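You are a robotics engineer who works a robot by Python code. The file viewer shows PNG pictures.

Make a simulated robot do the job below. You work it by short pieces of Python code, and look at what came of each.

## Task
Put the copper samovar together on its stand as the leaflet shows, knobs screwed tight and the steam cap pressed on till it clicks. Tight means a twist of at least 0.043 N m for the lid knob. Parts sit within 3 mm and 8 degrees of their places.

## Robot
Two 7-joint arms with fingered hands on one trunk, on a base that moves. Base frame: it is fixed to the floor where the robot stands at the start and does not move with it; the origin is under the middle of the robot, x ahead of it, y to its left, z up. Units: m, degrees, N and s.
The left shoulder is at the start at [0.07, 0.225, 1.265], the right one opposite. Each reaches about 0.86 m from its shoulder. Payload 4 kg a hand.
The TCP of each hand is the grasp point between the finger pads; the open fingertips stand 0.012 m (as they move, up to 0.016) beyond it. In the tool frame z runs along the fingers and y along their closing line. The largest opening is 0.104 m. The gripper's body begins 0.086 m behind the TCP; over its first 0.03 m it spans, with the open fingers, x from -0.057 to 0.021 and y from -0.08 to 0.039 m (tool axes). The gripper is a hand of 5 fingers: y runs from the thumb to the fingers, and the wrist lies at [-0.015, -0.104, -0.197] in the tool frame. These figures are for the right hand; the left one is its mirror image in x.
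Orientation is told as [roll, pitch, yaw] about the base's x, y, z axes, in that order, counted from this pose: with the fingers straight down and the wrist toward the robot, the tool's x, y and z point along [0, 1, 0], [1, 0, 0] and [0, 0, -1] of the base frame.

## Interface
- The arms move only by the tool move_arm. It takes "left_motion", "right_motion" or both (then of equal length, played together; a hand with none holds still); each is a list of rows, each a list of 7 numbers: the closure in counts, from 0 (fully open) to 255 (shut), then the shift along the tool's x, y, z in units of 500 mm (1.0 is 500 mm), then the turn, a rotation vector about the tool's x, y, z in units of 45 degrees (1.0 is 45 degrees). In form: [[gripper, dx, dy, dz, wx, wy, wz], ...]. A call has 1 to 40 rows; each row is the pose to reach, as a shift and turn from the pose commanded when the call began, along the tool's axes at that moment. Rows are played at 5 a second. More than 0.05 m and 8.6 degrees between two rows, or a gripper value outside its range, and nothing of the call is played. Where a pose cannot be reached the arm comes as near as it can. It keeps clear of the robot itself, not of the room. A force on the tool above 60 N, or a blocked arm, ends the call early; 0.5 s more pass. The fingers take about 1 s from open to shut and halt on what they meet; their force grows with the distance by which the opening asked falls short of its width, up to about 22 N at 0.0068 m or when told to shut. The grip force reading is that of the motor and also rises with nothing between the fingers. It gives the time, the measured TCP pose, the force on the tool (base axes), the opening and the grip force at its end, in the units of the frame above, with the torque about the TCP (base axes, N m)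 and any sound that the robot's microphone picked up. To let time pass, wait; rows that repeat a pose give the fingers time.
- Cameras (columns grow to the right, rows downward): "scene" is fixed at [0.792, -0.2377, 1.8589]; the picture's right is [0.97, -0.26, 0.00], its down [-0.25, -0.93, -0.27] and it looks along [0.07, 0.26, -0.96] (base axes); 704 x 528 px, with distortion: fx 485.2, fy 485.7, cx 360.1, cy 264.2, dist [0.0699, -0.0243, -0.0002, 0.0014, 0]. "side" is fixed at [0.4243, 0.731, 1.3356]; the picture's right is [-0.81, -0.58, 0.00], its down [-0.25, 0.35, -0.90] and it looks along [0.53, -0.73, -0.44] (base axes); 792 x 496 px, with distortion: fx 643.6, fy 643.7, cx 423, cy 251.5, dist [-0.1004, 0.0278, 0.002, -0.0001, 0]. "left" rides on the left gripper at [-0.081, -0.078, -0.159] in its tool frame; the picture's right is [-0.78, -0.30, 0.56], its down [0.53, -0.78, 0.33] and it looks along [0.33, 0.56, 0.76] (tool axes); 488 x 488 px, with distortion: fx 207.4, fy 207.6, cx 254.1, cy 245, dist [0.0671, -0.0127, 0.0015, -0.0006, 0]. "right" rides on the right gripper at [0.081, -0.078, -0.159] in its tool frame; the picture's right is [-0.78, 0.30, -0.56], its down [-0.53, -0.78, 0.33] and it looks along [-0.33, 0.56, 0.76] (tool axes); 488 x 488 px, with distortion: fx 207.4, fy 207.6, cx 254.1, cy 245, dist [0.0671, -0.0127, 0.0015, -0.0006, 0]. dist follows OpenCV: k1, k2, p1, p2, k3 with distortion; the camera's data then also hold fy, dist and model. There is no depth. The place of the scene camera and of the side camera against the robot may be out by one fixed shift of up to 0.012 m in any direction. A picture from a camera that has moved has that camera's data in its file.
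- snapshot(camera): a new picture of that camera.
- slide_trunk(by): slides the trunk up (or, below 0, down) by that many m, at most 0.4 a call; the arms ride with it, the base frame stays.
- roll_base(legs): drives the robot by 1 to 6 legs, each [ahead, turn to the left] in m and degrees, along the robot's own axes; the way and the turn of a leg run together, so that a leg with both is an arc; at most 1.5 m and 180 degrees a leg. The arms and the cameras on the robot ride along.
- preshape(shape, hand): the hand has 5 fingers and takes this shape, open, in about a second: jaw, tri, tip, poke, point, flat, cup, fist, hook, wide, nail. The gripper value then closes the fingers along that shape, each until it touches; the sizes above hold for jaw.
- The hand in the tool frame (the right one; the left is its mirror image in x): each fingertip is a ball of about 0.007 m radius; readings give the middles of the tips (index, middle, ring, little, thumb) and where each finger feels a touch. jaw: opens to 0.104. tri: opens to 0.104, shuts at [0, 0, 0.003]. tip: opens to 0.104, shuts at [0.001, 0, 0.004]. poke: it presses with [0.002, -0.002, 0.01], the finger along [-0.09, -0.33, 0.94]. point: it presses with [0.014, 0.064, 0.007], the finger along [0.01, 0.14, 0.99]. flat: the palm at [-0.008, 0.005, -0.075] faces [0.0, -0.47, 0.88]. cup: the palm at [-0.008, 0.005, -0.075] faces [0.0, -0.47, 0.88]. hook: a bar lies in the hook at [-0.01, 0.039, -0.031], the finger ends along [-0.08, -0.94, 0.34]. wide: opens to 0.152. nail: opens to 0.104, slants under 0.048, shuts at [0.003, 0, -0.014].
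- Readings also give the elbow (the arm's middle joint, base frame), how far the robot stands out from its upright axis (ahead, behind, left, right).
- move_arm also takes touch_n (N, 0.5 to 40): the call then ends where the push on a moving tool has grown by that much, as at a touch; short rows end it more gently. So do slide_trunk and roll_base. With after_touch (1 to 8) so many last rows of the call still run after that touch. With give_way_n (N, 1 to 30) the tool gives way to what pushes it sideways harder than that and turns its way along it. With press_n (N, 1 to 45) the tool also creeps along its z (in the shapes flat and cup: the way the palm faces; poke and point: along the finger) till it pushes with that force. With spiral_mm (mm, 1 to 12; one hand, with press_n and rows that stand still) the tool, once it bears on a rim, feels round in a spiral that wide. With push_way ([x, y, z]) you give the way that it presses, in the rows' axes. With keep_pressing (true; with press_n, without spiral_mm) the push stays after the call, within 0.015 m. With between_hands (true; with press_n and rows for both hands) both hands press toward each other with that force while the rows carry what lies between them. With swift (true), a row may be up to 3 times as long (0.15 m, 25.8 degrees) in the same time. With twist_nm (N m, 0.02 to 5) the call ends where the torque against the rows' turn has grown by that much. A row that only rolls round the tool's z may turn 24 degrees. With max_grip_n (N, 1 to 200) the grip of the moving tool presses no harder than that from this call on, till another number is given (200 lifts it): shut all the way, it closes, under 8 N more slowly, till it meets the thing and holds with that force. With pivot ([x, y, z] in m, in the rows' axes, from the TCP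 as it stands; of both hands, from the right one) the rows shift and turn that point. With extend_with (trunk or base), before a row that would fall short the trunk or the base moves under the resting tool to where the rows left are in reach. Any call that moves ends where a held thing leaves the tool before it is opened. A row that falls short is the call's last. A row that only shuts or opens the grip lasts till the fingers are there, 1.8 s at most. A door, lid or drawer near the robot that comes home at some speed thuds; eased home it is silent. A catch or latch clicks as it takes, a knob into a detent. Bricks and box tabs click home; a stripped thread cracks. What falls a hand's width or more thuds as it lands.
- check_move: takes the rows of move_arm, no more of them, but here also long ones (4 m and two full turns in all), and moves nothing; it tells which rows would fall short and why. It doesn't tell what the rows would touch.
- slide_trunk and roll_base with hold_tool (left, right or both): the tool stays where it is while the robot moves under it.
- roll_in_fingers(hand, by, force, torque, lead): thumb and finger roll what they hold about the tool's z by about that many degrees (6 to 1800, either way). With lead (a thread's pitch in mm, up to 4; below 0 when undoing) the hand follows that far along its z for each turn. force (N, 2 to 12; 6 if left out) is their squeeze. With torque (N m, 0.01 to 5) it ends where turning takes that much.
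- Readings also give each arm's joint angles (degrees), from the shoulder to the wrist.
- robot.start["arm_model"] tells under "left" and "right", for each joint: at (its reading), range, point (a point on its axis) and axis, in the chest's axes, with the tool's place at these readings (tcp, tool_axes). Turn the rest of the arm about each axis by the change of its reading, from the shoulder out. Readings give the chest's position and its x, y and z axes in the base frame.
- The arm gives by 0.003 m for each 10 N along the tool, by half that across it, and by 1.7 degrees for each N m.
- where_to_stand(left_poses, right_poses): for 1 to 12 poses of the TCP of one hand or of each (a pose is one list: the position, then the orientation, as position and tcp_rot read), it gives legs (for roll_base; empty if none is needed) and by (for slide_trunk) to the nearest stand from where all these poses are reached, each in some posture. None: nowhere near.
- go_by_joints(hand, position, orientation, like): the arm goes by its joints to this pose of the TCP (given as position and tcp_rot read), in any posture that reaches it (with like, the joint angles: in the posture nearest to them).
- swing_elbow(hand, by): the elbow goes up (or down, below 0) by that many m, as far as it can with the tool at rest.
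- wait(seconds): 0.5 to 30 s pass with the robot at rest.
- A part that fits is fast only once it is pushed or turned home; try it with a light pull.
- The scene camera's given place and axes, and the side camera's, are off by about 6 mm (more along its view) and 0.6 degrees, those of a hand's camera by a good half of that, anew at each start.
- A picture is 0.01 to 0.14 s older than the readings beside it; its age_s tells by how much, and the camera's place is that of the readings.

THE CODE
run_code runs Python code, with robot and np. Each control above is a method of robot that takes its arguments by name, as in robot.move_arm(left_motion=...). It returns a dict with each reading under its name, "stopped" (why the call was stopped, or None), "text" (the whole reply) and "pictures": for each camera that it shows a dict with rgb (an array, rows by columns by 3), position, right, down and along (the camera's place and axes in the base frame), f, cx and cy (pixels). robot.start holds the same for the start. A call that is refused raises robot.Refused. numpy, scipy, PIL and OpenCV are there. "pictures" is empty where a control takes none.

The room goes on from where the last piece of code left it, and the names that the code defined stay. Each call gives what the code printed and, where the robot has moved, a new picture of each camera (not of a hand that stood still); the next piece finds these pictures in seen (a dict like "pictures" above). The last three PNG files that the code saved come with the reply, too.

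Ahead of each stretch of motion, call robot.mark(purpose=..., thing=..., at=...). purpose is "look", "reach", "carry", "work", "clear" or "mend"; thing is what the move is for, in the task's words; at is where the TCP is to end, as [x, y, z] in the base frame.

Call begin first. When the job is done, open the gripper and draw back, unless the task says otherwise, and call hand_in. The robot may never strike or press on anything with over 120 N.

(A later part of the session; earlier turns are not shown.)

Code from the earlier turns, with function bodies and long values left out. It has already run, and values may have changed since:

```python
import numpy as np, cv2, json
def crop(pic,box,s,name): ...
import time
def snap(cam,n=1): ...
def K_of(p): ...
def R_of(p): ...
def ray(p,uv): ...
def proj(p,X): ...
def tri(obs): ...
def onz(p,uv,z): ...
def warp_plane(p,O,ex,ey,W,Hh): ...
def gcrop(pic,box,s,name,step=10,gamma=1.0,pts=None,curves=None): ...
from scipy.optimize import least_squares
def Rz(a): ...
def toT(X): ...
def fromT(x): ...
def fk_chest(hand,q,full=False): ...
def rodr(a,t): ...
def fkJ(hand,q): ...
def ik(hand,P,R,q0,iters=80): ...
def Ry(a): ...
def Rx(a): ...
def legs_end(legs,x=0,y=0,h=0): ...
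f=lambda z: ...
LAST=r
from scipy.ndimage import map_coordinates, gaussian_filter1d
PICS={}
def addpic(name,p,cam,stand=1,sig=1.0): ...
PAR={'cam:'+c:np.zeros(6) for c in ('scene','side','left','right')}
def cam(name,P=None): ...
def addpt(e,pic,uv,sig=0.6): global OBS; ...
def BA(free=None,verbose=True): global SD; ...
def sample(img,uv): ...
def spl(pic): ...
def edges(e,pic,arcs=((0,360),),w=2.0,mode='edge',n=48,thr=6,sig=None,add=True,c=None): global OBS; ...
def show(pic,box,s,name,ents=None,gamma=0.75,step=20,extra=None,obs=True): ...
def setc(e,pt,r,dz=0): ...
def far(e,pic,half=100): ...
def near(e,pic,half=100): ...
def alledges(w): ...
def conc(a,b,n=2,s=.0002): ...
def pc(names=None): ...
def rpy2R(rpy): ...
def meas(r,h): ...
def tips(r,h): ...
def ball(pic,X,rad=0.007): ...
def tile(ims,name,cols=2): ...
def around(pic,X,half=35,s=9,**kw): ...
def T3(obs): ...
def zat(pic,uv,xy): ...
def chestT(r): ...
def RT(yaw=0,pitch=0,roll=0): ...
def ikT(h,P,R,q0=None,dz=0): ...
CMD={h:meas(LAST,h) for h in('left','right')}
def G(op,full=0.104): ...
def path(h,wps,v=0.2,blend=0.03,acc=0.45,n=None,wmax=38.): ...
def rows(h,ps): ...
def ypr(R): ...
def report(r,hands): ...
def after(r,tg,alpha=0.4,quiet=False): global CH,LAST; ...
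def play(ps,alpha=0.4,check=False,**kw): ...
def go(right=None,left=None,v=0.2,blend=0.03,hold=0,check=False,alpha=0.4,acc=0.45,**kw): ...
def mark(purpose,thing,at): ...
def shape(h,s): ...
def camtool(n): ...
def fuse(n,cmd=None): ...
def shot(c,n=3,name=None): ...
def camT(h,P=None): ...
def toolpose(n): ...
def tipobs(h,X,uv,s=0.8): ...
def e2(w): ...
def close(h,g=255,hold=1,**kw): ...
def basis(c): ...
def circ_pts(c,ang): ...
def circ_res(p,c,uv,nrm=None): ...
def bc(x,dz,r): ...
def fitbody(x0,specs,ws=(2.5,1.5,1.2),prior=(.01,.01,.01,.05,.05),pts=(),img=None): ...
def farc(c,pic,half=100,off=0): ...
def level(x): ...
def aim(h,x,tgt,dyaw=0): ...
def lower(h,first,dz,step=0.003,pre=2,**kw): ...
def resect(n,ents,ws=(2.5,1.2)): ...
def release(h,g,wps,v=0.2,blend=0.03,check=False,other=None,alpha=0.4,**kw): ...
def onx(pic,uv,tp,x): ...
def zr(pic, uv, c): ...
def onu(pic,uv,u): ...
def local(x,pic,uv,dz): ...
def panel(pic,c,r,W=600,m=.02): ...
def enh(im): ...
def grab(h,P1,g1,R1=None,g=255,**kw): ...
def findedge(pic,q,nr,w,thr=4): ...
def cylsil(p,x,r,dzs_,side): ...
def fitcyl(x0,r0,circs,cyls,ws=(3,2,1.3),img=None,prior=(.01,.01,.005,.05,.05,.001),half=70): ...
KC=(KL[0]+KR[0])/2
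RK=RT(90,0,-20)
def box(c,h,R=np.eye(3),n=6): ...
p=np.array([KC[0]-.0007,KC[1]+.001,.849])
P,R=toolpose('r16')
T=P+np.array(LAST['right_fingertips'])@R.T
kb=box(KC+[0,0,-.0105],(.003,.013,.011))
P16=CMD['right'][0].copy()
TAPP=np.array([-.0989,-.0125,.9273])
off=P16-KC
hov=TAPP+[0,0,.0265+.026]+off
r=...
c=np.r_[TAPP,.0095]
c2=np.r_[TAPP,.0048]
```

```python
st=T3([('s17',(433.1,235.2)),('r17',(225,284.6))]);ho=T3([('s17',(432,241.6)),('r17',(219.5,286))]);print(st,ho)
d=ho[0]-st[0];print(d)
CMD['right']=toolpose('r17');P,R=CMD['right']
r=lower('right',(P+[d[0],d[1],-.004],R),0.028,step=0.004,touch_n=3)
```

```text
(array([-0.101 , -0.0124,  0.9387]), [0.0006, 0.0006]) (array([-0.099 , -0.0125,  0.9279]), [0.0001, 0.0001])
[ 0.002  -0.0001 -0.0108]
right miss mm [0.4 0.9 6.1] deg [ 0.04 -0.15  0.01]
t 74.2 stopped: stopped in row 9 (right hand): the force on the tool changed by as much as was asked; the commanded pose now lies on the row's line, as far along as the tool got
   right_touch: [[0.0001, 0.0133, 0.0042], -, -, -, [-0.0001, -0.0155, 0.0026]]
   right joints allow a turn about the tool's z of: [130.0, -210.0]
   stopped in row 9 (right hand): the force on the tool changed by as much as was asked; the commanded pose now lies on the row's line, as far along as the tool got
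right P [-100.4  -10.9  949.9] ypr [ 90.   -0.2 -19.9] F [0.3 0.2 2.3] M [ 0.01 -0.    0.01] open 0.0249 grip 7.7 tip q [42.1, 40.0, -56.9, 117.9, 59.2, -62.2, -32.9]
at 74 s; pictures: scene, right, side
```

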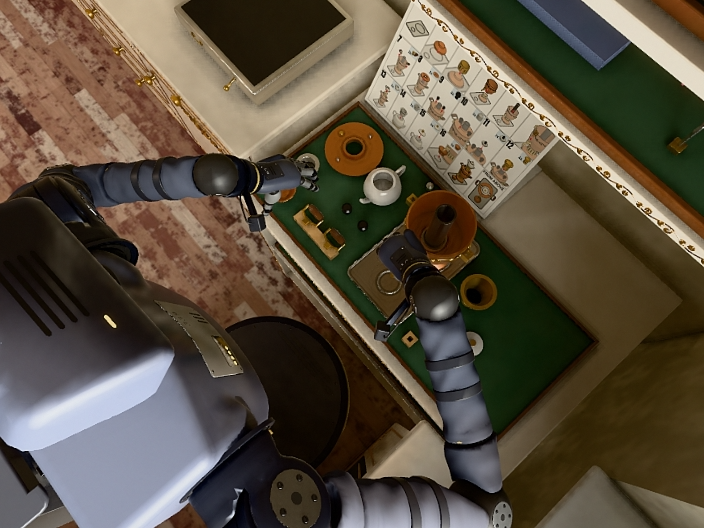

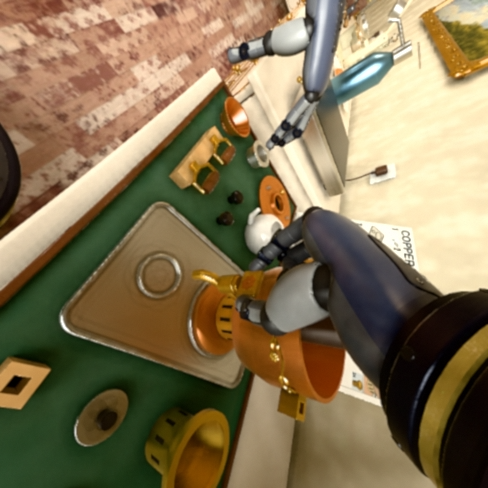

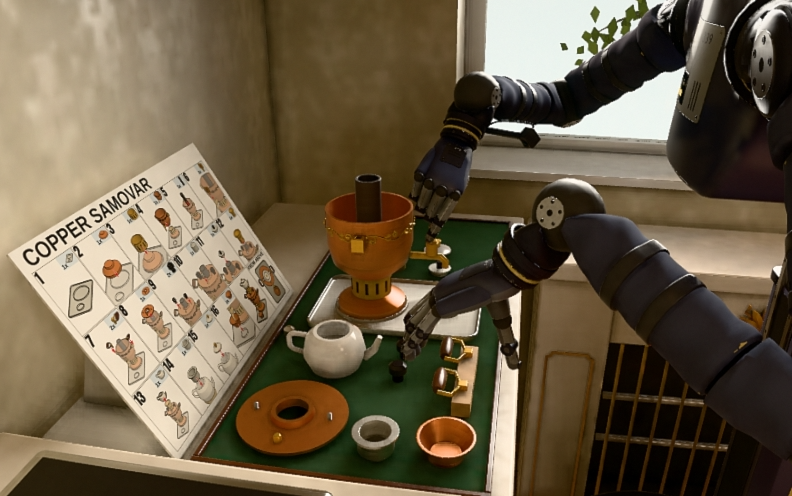

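```python
shot('right',name='r18');shot('side',name='s18')
resect('r18',['dampO','crownO',('body2O',((230,350),)),'bowlO'])
tile([around('r18',TAPP+[0,0,.005],30,11.6,gamma=.8),around('s18',TAPP+[0,0,.005],20,17.5,gamma=.7)],'a.png')
def ortho(pic,z,u0,u1,v0,v1,res=.0003):
    us=np.arange(u1,u0,-res);vs=np.arange(v1,v0,-res);U,V=np.meshgrid(us,vs,indexing='ij')
    m=proj(cam(pic),np.stack([U,V,np.full(U.shape,z)],-1)).astype(np.float32)
    return cv2.remap(PICS[pic]['rgb'],m[...,0],m[...,1],cv2.INTER_CUBIC),us,vs
for pic in('scene','r1'):
    im,us,vs=ortho(pic,.816,-.16,.06,-.11,.09,.0002);g=im.astype(float);gr=(g[...,0]-g[...,1])
    for lo,hi in((.055,.085),(-.1,-.07)):
        k=(vs>lo)&(vs<hi);d=np.abs(gaussian_filter1d(gaussian_filter1d(gr,10,axis=0),3,axis=1,order=1))[:,k];e_=vs[k][d.argmax(1)]
        s_=least_squares(lambda a:(a[0]*us+a[1]-e_)*1e3,[0,np.median(e_)],loss='soft_l1',f_scale=.3).x
        print(pic,'edge angle',np.degrees(s_[0]).round(2),'v at u=0',round(s_[1]*1e3,1))
```

```text
r18 tool [-100.5  -11.9  948.8] [ 90.    -0.21 -19.79] corr [ 1.2 -1.2 -1. ]
scene edge angle 0.37 v at u=0 78.7
scene edge angle 0.35 v at u=0 -92.5
r1 edge angle 0.67 v at u=0 79.5
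r1 edge angle 0.4 v at u=0 -92.9
at 74 s; pictures: a.png
```

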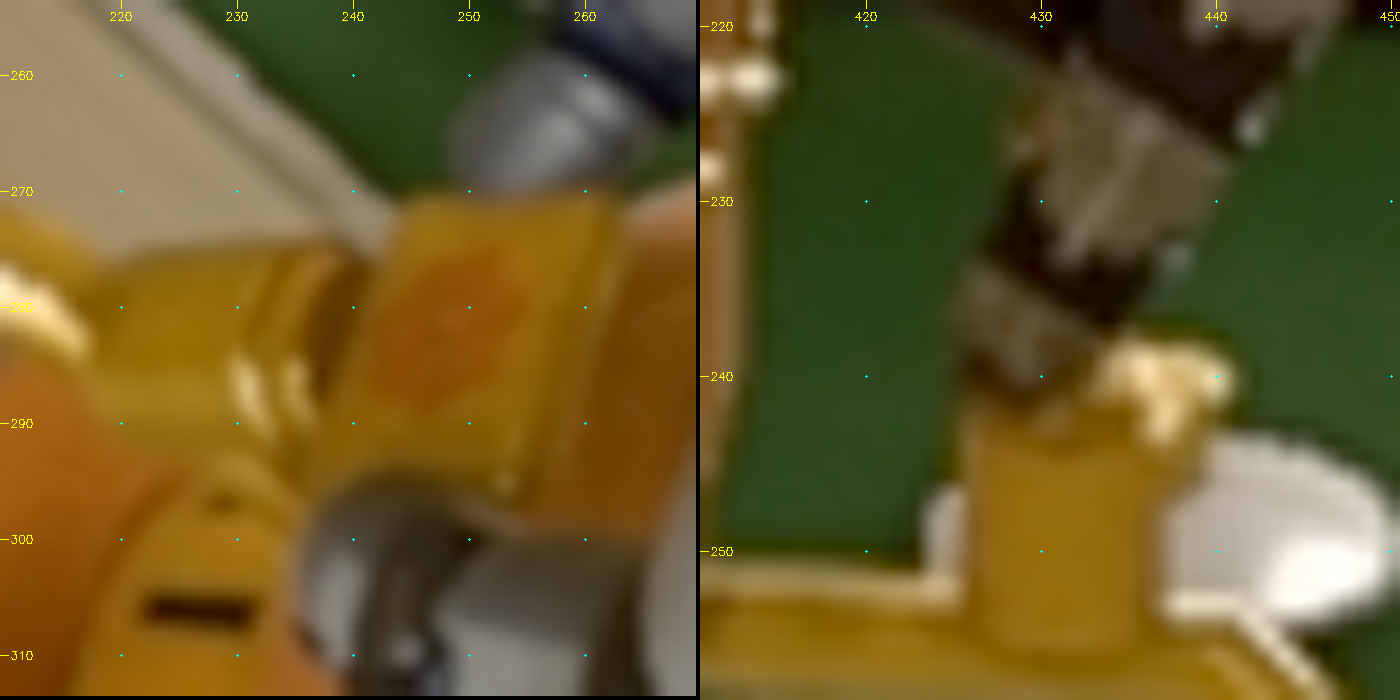

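```python
CMD['right']=toolpose('r18');P,R=CMD['right']
mark('work','samovar body',P+[0,.0047,0])
r=play({'right':[(P+[0,.0047*k/3,.0002],R,255) for k in(1,2,3)]},0.0)
shot('right',name='r19');shot('side',name='s19');shot('scene',name='c19')
resect('r19',['dampO','crownO',('body2O',((230,350),)),'bowlO'])
tile([around('r19',TAPP+[0,0,.005],30,11.6,gamma=.8,extra=[np.r_[TAPP,.0095],np.r_[TAPP+[0,.004,0],.0095]]),around('c12',[0,.068,.964],14,25,step=5),around('s19',[0,.068,.964],14,25,step=5),around('c19',[0,.068,.964],14,25,step=5)],'a.png')
```

```text
right miss mm [-0.7  1.   0.3] deg [-0.01 -0.01 -0.  ]
t 74.9 stopped: None
   right_touch: [[-0.0002, 0.0129, 0.004], -, -, -, [-0.0004, -0.0154, 0.0024]]
   right joints allow a turn about the tool's z of: [130.0, -210.0]
right P [-101.1   -6.2  949.3] ypr [ 90.   -0.2 -19.8] F [-0.7 -1.3  1.7] M [ 0.01 -0.03 -0.02] open 0.0249 grip 7.9 tip q [42.2, 39.3, -57.1, 117.7, 58.6, -62.5, -32.4]
r19 tool [-100.3   -7.8  948.5] [ 89.99  -0.2  -19.7 ] corr [ 1.4 -1.1 -0.1]
at 75 s; pictures: scene, right, side, a.png
```

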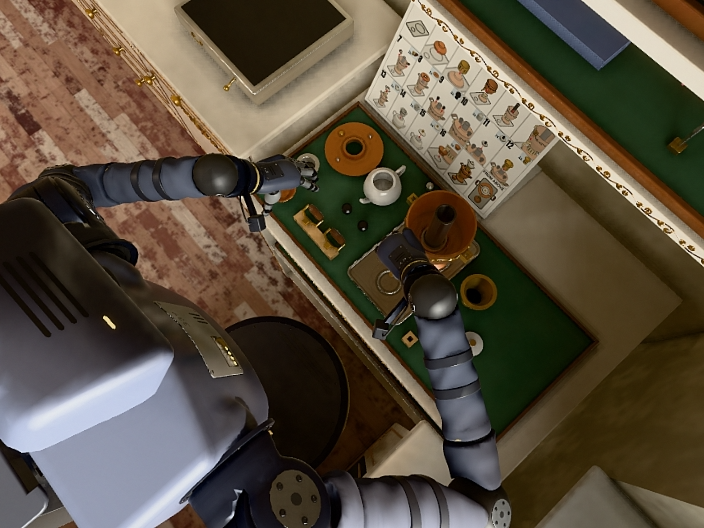

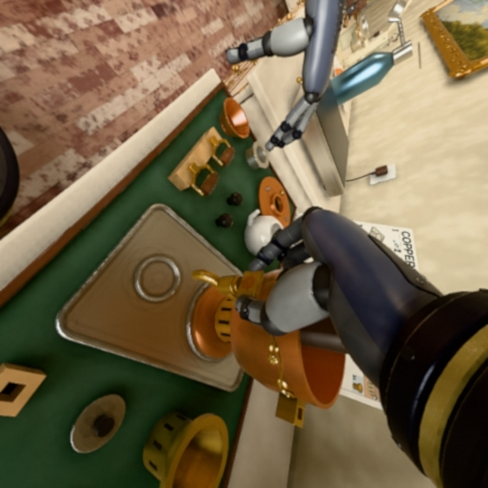

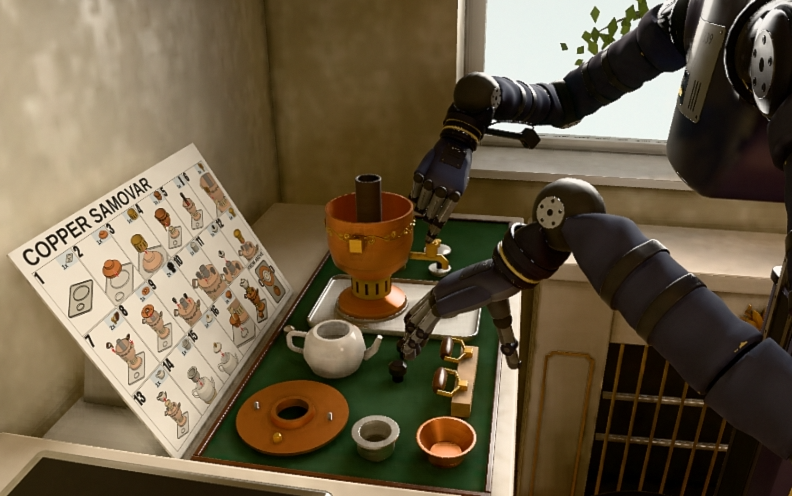

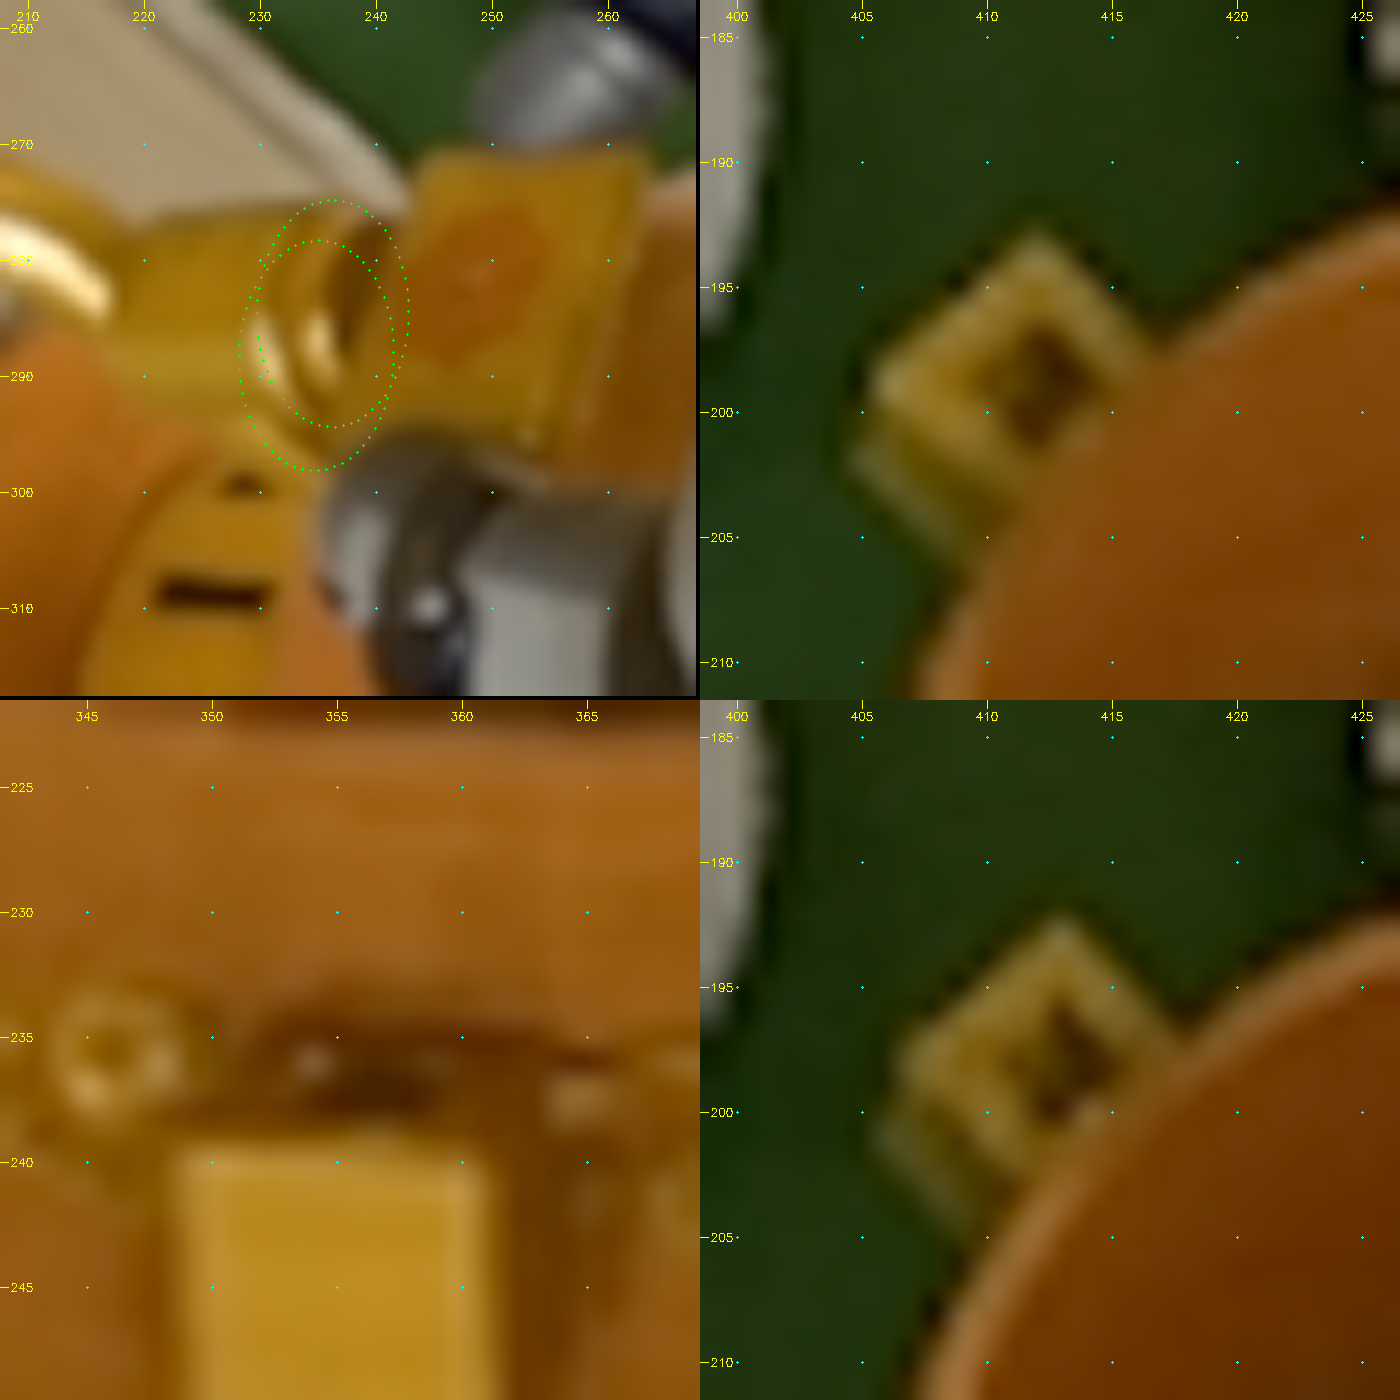

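```python
for n in('r15','r16','r17','r18','r19'): print(n,(PAR['pic:'+n][:3]*1e3).round(1))
hc=np.array([-.16,.18,.835])
tile([show('l2',(265,185,405,305),6,None,ents=[],step=10),show('side',(425,325,485,410),8.4,None,ents=[],step=10),show('scene',(288,198,352,264),11,None,ents=[],step=10),around('r18',hc,40,9)],'a.png')
```

```text
r15 [ 0.4 -0.1 -0.1]
r16 [ 0.5 -1.1 -0.4]
r17 [ 0.3 -1.9 -0.1]
r18 [ 1.2 -1.2 -1. ]
r19 [ 1.4 -1.1 -0.1]
at 75 s; pictures: a.png
```

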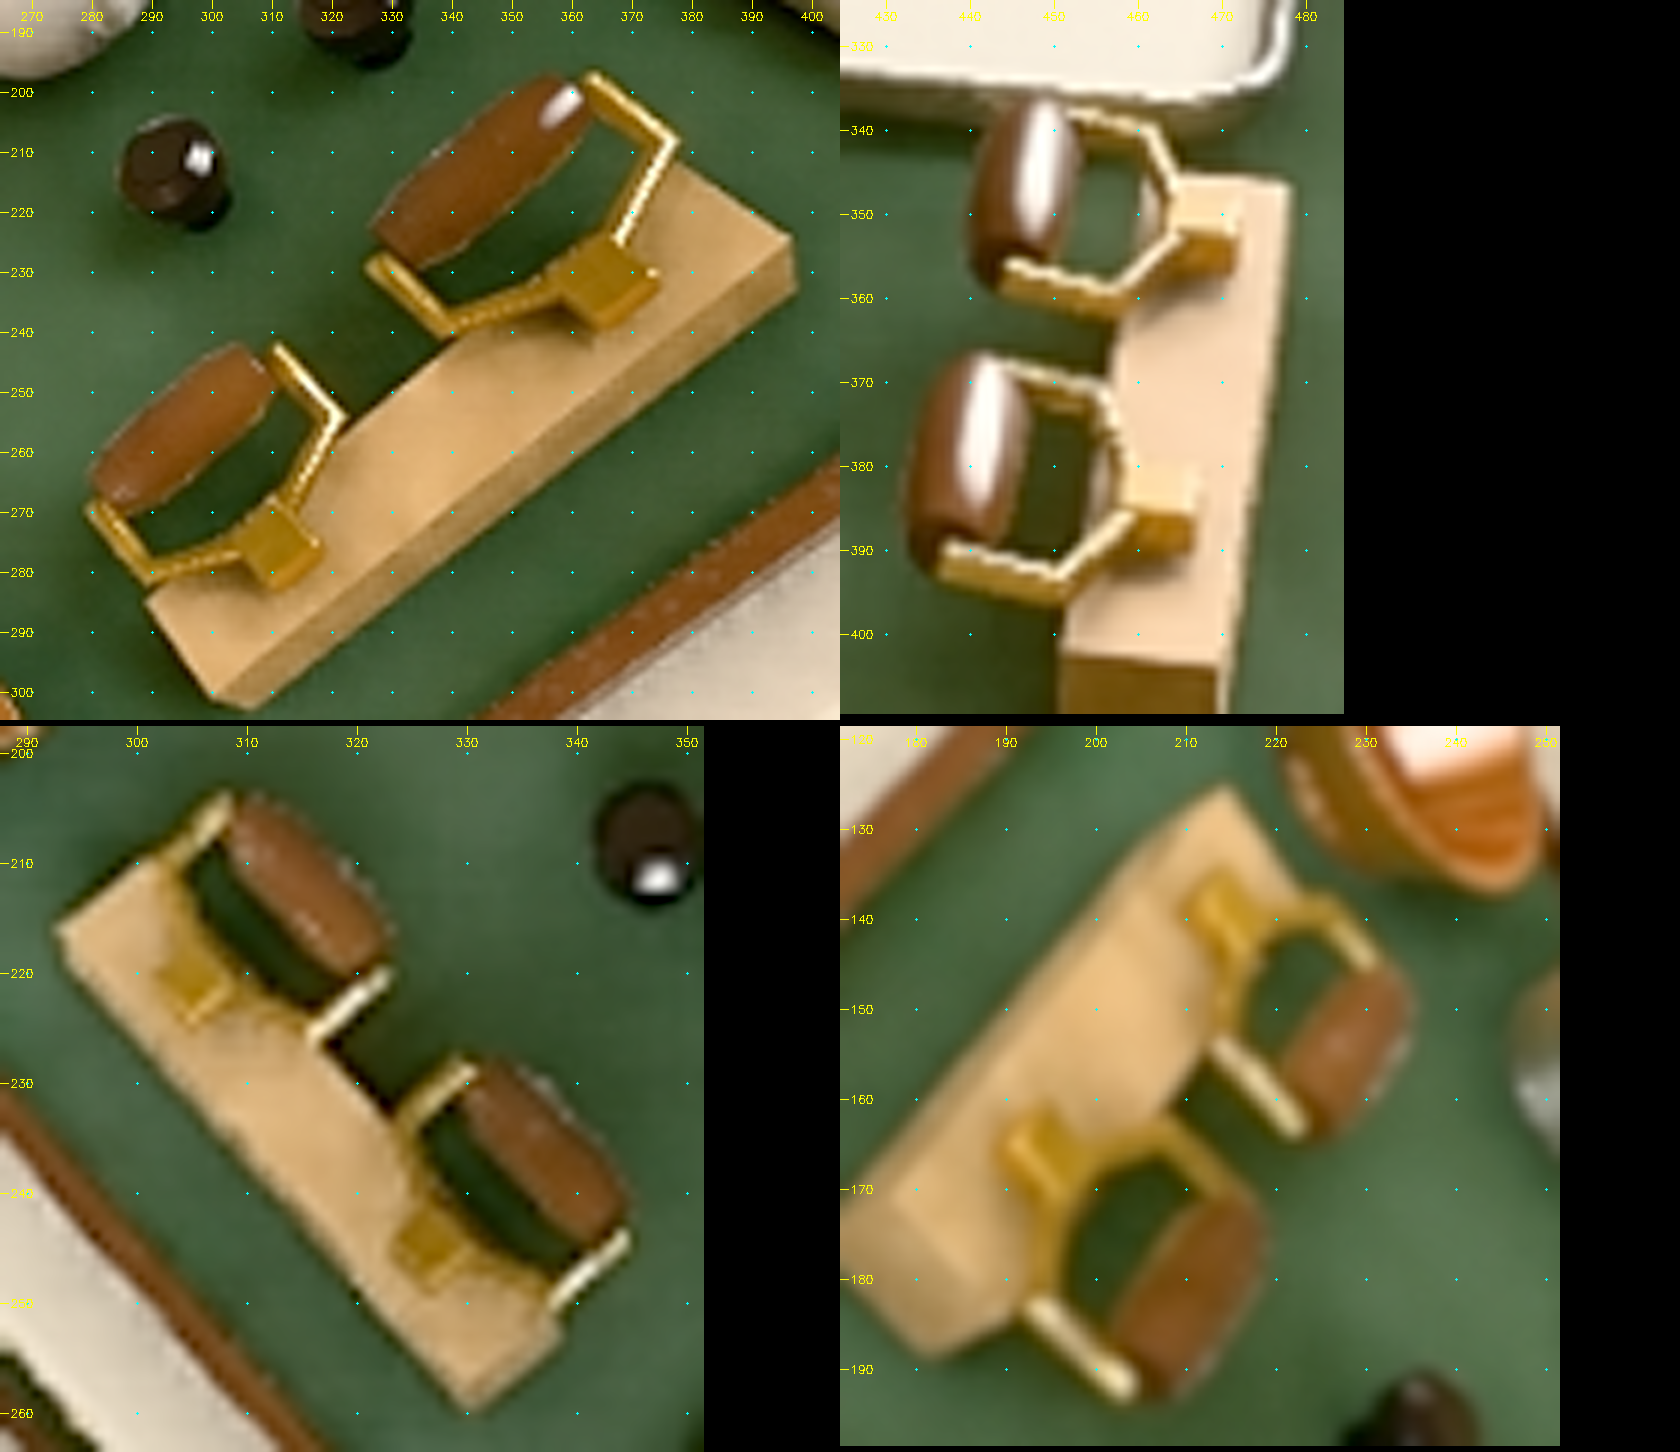

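```python
H={'1 tipL':[('l2',(279.5,269)),('side',(437,390)),('scene',(308,204.3))],'1 tipR':[('l2',(310.3,242.3)),('scene',(322.3,220.3)),('r18',(222.7,163))],
'1 kneeL':[('l2',(290,280.3)),('side',(450.3,393)),('r18',(225.3,139))],'1 kneeR':[('l2',(320.7,254)),('side',(456,371.5)),('scene',(316,225.5)),('r18',(213.3,154))],
'1 cube':[('l2',(311,275.3)),('side',(462.5,383)),('scene',(305,220.7))],'1 barrel':[('l2',(294.7,256)),('side',(439.5,379.8)),('scene',(315.5,211.8)),('r18',(227.7,155))],
'2 tipL':[('l2',(327,228.3)),('side',(444.3,356)),('scene',(330.3,228.8))],'2 tipR':[('l2',(363,197.5)),('scene',(344.2,244.2)),('r18',(203.5,192.5))],
'2 kneeL':[('l2',(339.5,238.7)),('side',(457.3,359.2)),('r18',(207.5,164))],'2 kneeR':[('l2',(376.5,208)),('side',(461.5,340.3)),('scene',(337.5,250.2)),('r18',(193,182.5))],
'2 cube':[('l2',(365.3,230)),('side',(467.7,349.7)),('scene',(326.3,244.7))],'2 barrel':[('l2',(344.7,213.3)),('side',(446.7,347.8)),('scene',(337.3,236.3)),('r18',(210.5,181.8))]}
HX={}
for k,o in H.items(): HX[k],e_=T3(o);print(k,HX[k]*1e3,e_)
print(zat('side',(462,389.7),HX['1 cube']+[0,.006,0]))
for h,n,p_,R_ in[('left','ends pick1',(-.15,.216,.838),RT(-90)),('left','ends L',(0,.098,.98),RT(0)),('right','ends pick2',(-.15,.141,.838),RT(90)),('right','ends R',(0,-.114,.98),RT(0)),
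  ('right','across pick2',(-.145,.141,.84),RT(0,10)),('right','across L',(0,.098,.985),RT(90,10)),('left','across pick1',(-.145,.216,.84),RT(0,10)),('left','across R',(0,-.114,.985),RT(-90,10)),('left','across R',(0,-.114,.985),RT(-90,5))]:
    q,err,mg,_=ikT(h,p_,R_);print(h,n,round(mg),round(err,4),q.round())
```

```text
1 tipL [-145.4  241.7  839.9] [0.0003, 0.0001, 0.0004]
1 tipR [-144.9  191.3  839. ] [0.0005, 0.0004, 0.0002]
1 kneeL [-162.9  240.   835.5] [0.001, 0.0009, 0.0001]
1 kneeR [-163.4  191.7  834.7] [0.0006, 0.0003, 0.0005, 0.0008]
1 cube [-175.2  216.4  835.7] [0.0006, 0.0002, 0.0005]
1 barrel [-144.4  217.   837.6] [0.0004, 0.0006, 0.0007, 0.0005]
2 tipL [-144.3  165.2  838.8] [0.0012, 0.0005, 0.001]
2 tipR [-144.   116.4  838.4] [0.0002, 0.0002, 0.0002]
2 kneeL [-162.5  164.6  835.4] [0.0006, 0.0005, 0.0002]
2 kneeR [-163.1  116.5  835.6] [0.0006, 0.0004, 0.0007, 0.0003]
2 cube [-174.5  141.3  837.4] [0.0005, 0.0005, 0.0005]
2 barrel [-144.1  141.3  837.7] [0.0004, 0.0007, 0.0007, 0.0007]
[-0.1753  0.2224  0.8296]
left ends pick1 41 0.0 [ 29.  50. -51. 103.  84. -62. -58.]
left ends L 28 0.0 [ 61.  26. -71. 103.  32. -87.  68.]
right ends pick2 38 0.0 [ 43.  15. -72.  91.  60. -59. -25.]
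right ends R 34 0.0 [ 58.  43. -66. 110.  36. -81.  62.]
right across pick2 20 0.0 [ 37.   2. -74.  94.  10. -95.  75.]
right across L 33 0.0 [ 74.  10. -75.  68.  86. -72. -35.]
left across pick1 24 0.0 [ 18.  41. -48. 120.  19. -82.  54.]
left across R 14 0.0 [ 76.  -9. -76.  48.  85. -70. -38.]
left across R 17 0.0 [ 74.  -6. -74.  52.  86. -68. -39.]
at 75 s; pictures: none, as the robot has not moved
```

```python
def camat(h,P,R):
    t=camT(h);q=dict(t);q['position']=np.array(P)+R@t['position'];q['right'],q['down'],q['along']=R_of(t)@R.T;return q
for P_,y_ in[((-.18,.37,.92),-10),((-.17,.36,.93),-30),((-.17,.36,.93),-45)]:
    print(y_,proj(camat('left',P_,RT(y_)),[(0,.069,.964),(0,.1,.985),(-.145,.141,.838),(.03,.29,.82)]).round().tolist(),round(ikT('left',P_,RT(y_))[2]))
CMD['right']=toolpose('r19');CMD['left']=toolpose('l12');P=CMD['right'][0]
B2=np.array([-.1442,.1412,.8377]);B1=np.array([-.1446,.2167,.8377])
RH=RT(0,12)
W=[((P[0]-.004,P[1],.99),),((-.155,.07,.975),RT(35,6,-6)),((B2[0],B2[1],.92),RH),((B2[0],B2[1],.878),)]
mark('reach','handle',B2)
release('right',G(.04),W,v=.16,blend=.02,other=[((-.17,.355,.93),RT(-25)),((-.17,.36,.93),RT(-30))],check=True)
```

```text
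-10 [[386.0, -97.0], [352.0, -97.0], [449.0, 134.0], [268.0, 176.0]] 11
-30 [[275.0, 9.0], [253.0, 12.0], [373.0, 143.0], [240.0, 210.0]] 17
-45 [[222.0, 59.0], [204.0, 61.0], [328.0, 149.0], [222.0, 232.0]] 22
every row is in reach
left fingertips at the last pose, as now bent (base frame): [[0.773, 0.28, 0.927], [0.775, 0.297, 0.926], [0.777, 0.314, 0.93], [0.775, 0.329, 0.949], [0.657, 0.293, 0.928]]
right fingertips at the last pose, as now bent (base frame): [[0.849, 0.113, 0.87], [0.847, 0.102, 0.936], [0.854, 0.087, 0.943], [0.859, 0.075, 0.949], [0.816, 0.095, 0.879]]
at 75 s; pictures: scene, side
```

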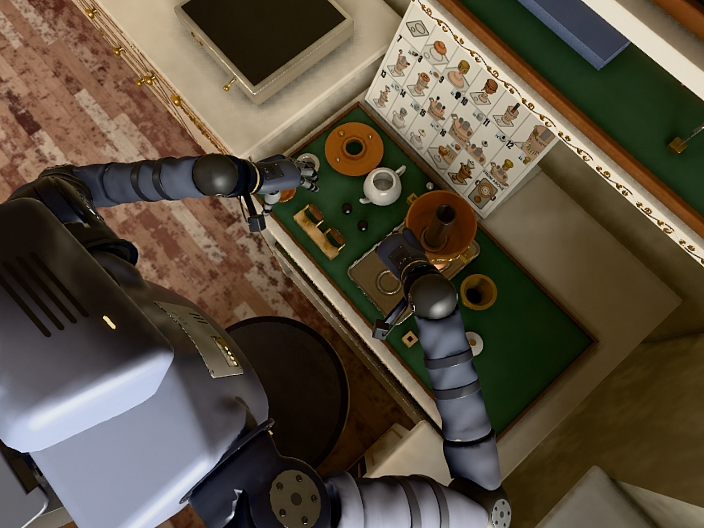

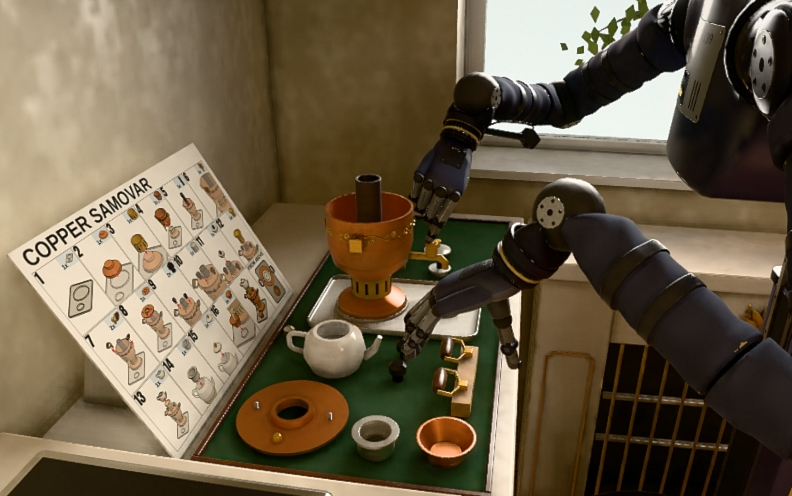

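```python
r=release('right',G(.04),W,v=.16,blend=.02,other=[((-.17,.35,.93),RT(-45))])
shape('right','tri')
shot('right',name='r20');shot('side',name='s20');shot('scene',name='c20');shot('left',name='l20')
show('r20',(100,130,340,400),4.5,'a.png',ents=['potI','ringS'],step=10);show('l20',(130,0,420,230),4.5,'b.png',ents=['potI','body2O','foot2O','lidO'],step=10);
```

```text
right miss mm [ 0.9  0.7 -0.6] deg [-0.1  -0.2   0.22]
left miss mm [ 0.4  2.  -0.7] deg [-0.07  0.07 -0.1 ]
t 79.0 stopped: None
   left joints allow a turn about the tool's z of: [190.0, -100.0]
   right joints allow a turn about the tool's z of: [80.0, -170.0]
right P [-143.3  141.9  877.4] ypr [ 0.2 11.8 -0.1] F [0.2 0.8 0. ] M [-0.02  0.01  0.01] open 0.0401 grip 0.1 tip q [42.6, 1.8, -73.5, 97.0, 17.3, -100.1, 76.2]
left P [-169.6  352.   929.3] ypr [-45.1   0.   -0.1] F [ 0.3  0.2 -0.3] M [ 0.   -0.01  0.  ] open 0.1038 grip 0.1 jaw q [-14.6, 74.3, -3.8, 122.7, 77.5, -47.3, -17.6]
right tri 0.0931 [[0.008, 0.0575, 0.0027], [-0.008, 0.0529, 0.0038], [-0.0245, -0.0072, -0.0551], [-0.0357, -0.009, -0.0621], [-0.0003, -0.0584, 0.002]]
at 80 s; pictures: scene, right, left, side, a.png, b.png
```

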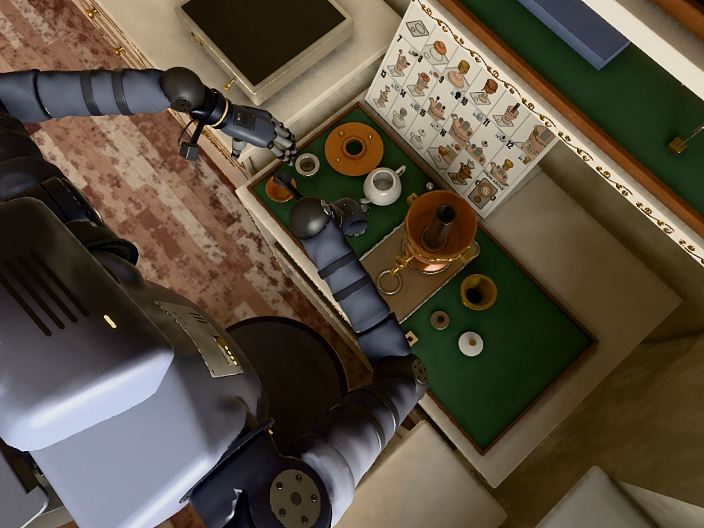

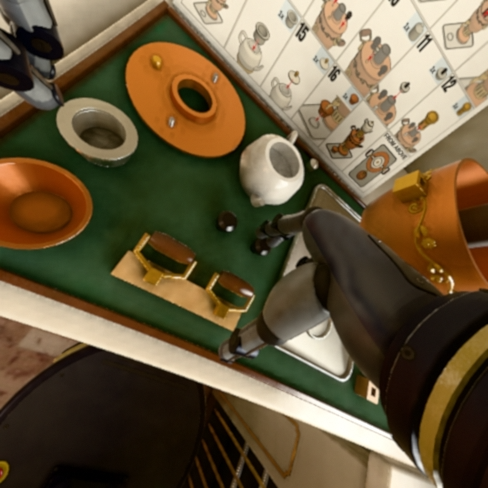

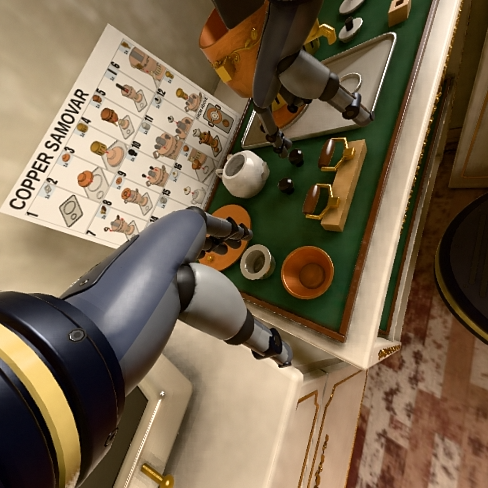

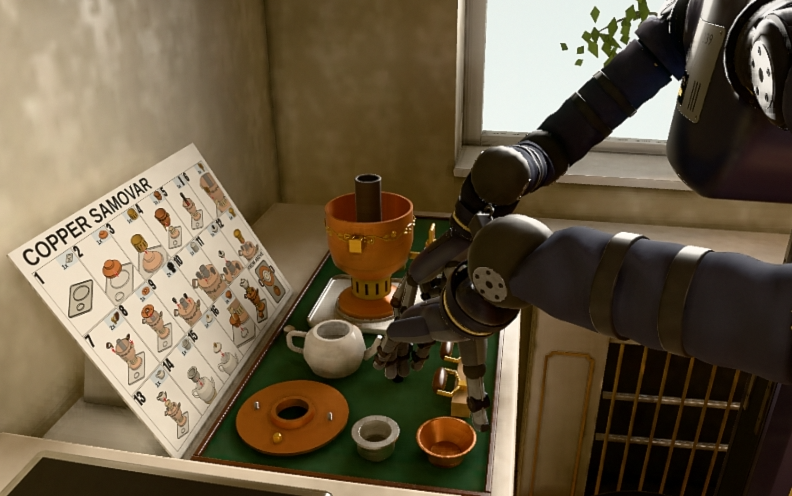

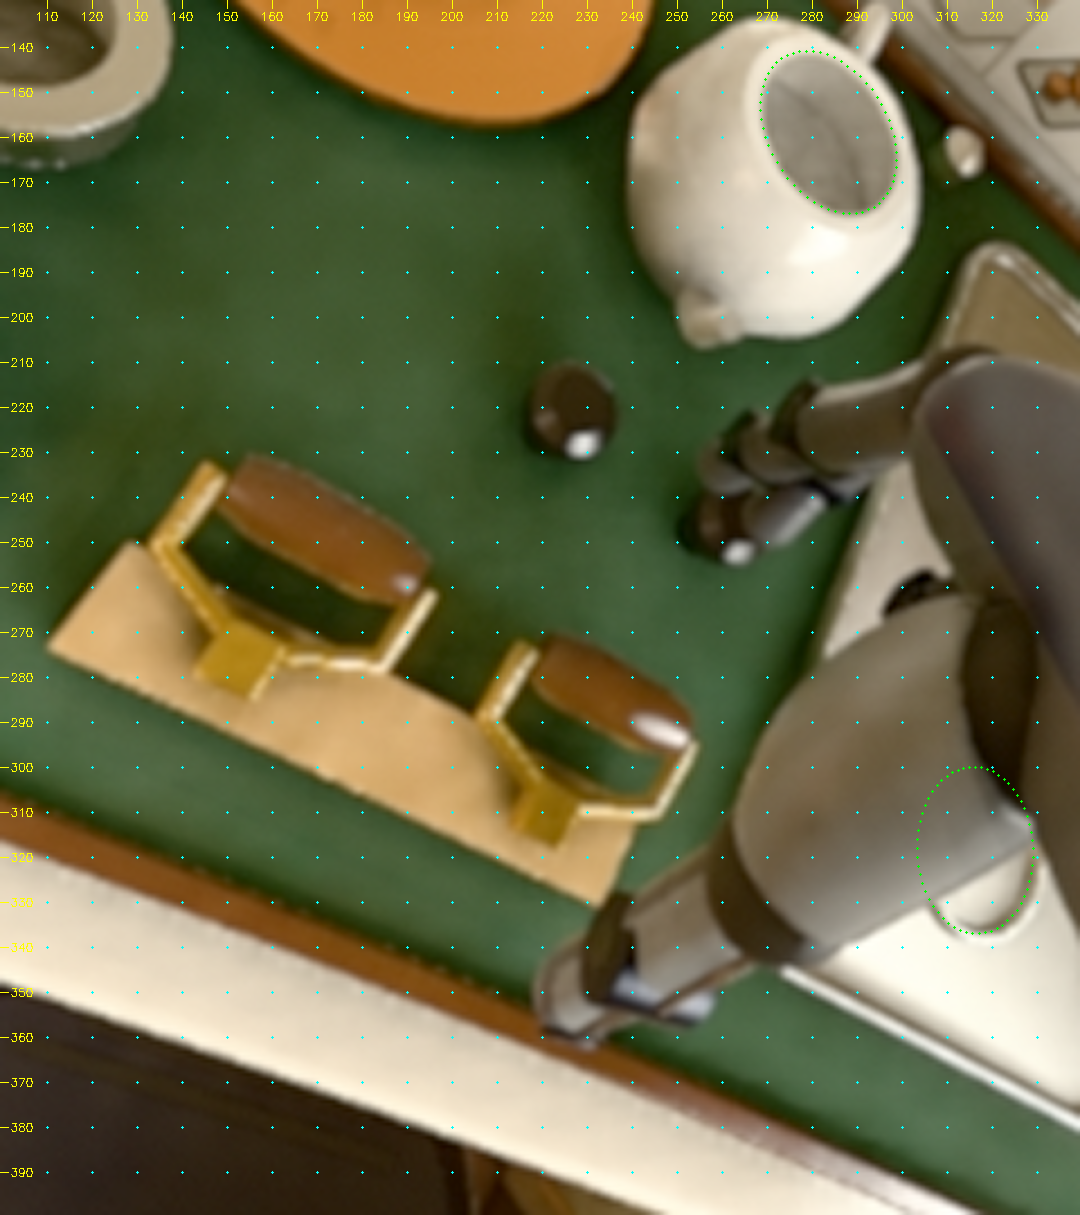

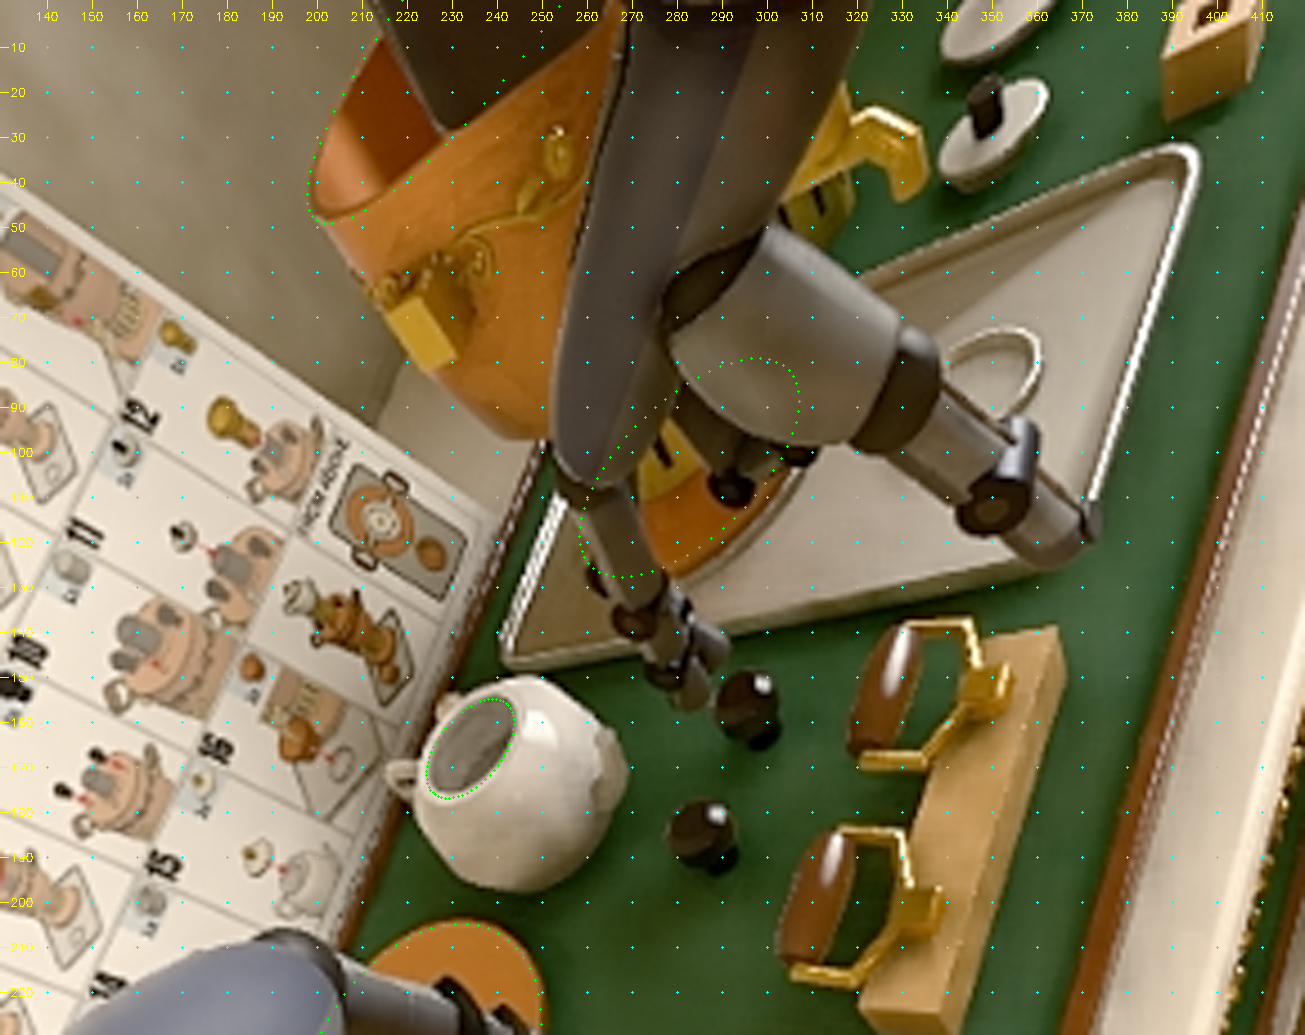

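```python
resect('r20',['potI','lidO','lidI','strO','strI',('bowlO',((-180,90),))]);resect('l20',['potI','strO','bowlO','dampO'])
for k,uv in dict(studA=(215.3,77),studB=(170.5,121.3),vent=(156.5,62)).items(): print(k,proj(cam('r20'),PAR['pt:'+k]))
t0=time.time();BA();print(time.time()-t0)
for n in('r15','r16','r17','r18','r19','r20','l20'): print(n,(PAR['pic:'+n][:3]*1e3).round(1))
H['2 barrel']+=[('r20',(235.8,283.3)),('l20',(325.8,152.8))];H['1 barrel']+=[('r20',(172.5,247.5)),('l20',(310.8,199))]
H['2 cube']+=[('r20',(220.5,310.3))];H['1 cube']+=[('r20',(152.3,276))]
H['2 kneeL']+=[('r20',(207.3,288.7))];H['2 kneeR']+=[('r20',(245.3,310))];H['1 kneeL']+=[('r20',(135,250))];H['1 kneeR']+=[('r20',(184.5,277.3))]
for k,o in H.items(): HX[k],e_=T3(o);print(k,HX[k]*1e3,max(e_))
pc(['body2O','potI','lidO','studA','studB','vent','knob1','knob2','ringB','ringS'])
print(toolpose('r20')[0])
```

```text
r20 tool [-143.   142.1  876.9] [ 0.26 11.61 -0.06] corr [-0.3  0.5 -0. ]
l20 tool [-170.   352.8  929.1] [-44.94  -0.05  -0.23] corr [-0.9  1.6 -0.3]
studA [215.8073  73.8926]
studB [171.7973 118.6448]
vent [156.4556  60.4287]
cam:scene [ 1.3  1.7 -7.4] [ 0.19 -0.2   0.72] sd [1.7 1.7 1. ] [0.09 0.09 0.06]
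cam:side [ -2.   -9.1 -10. ] [-0.3  -0.23  0.17] sd [1.1 1.  1.1] [0.05 0.06 0.06]
cam:left [-0.2  0.8 -0.2] [-0.21  0.   -0.13] sd [0.5 0.5 0.7] [0.08 0.08 0.07]
cam:right [-0.8  0.4 -4.3] [0.1  0.11 0.09] sd [0.3 0.3 0.5] [0.05 0.04 0.05]
  large pt:blkR scene 1.11
  large pt:knob1 l2 1.03
  large pt:blkL l2 1.77
  large c:ringB l2 0.86
  large c:ringS l2 0.79
  large c:potI r0 0.42
  large c:bodyO side 0.44
  large c:ringS r3 0.38
  large c:sockO r8 0.41
  large c:bodyI side 0.37
9.705894947052002
r15 [0.  0.7 0.5]
r16 [ 0.1 -0.2  0.2]
r17 [-0.4 -1.   0.2]
r18 [ 0.5 -0.3 -0.7]
r19 [ 0.8 -0.1  0.2]
r20 [-0.2 -0.2 -0.1]
l20 [-0.6  0.7 -0.1]
1 tipL [-146.6  241.4  841.5] 0.0004
1 tipR [-146.1  191.   840.9] 0.0005
1 kneeL [-163.9  240.2  837.2] 0.0012
1 kneeR [-164.4  191.5  836.4] 0.0007
1 cube [-176.4  216.3  837.3] 0.0007
1 barrel [-145.7  216.3  839.8] 0.0011
2 tipL [-145.5  165.   840.5] 0.0012
2 tipR [-145.1  116.2  840.1] 0.0002
2 kneeL [-163.5  164.9  837. ] 0.0009
2 kneeR [-164.   116.3  837.2] 0.0009
2 cube [-175.6  141.6  838.7] 0.0013
2 barrel [-145.   141.   839.8] 0.0012
pt:studA [ 78.7 288.5 827.3] [0.7 0.7 0.9]
pt:studB [-19.4 291.5 827.3] [0.6 0.6 0.9]
pt:vent [ 31.6 339.4 823.1] [0.8 0.9 1.2]
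pt:knob1 [-83.2 182.4 833.8] [0.6 0.6 0.8]
pt:knob2 [-83.2 128.1 833.8] [0.6 0.5 0.8]
c:lidO [ 29.8 290.2 817.9  70.3] [0.4 0.4 0.5 0.1]
c:potI [ 10.6 166.5 867.3  22.7] [0.3 0.3 0.5 0. ]
c:ringB [ -0.3  -7.2 812.5  58.4] [0.4 0.3 0.5 0.2]
c:ringS [-121.    -8.5  812.5   25.5] [0.3 0.3 0.5 0.1]
c:body2O [ -1.8  -8.1 983.6  67.9] [0.3 0.3 0.5 0.1]
[-0.1433  0.1413  0.8769]
at 80 s; pictures: none, as the robot has not moved
```

```python
CMD['right']=toolpose('r20');CMD['left']=toolpose('l20')
B2=HX['2 barrel'];p=B2+[.0008,.0005,.0028]
go(right=[((p[0],p[1],.864),RH,G(.025)),(p,RH,G(.022))],v=0.05,blend=0.008,alpha=0.2,hold=1)
shot('right',name='r21');shot('left',name='l21');resect('r21',['potI','lidO','lidI','strO','strI'])
P,R=toolpose('r21');T=P+np.array(LAST['right_fingertips'])@R.T;print(T[[0,1,4]])
tile([around('r21',B2,45,8),around('l21',B2,30,12)],'a.png')
```

```text
right miss mm [-0.2  2.2  2.9] deg [-0.  -0.  -0.2]
t 83.8 stopped: None
   right_touch: [-, -, -, -, [0.0029, -0.0293, 0.0131]]
   right joints allow a turn about the tool's z of: [60.0, -160.0]
right P [-144.4  143.7  845.5] ypr [-0.2 12.  -0. ] F [-1.8 -0.5  6.7] M [ 0.02  0.2  -0.01] open 0.0244 grip 4.6 tri q [40.3, 1.8, -74.9, 93.4, 15.1, -95.8, 76.7]
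r21 tool [-145.   143.2  845. ] [-0.09 11.89  0.12] corr [-0.2 -0.4  0.6]
[[-0.1286  0.1522  0.8373]
 [-0.1272  0.1347  0.8373]
 [-0.1698  0.1421  0.8464]]
at 84 s; pictures: scene, right, side, a.png
```

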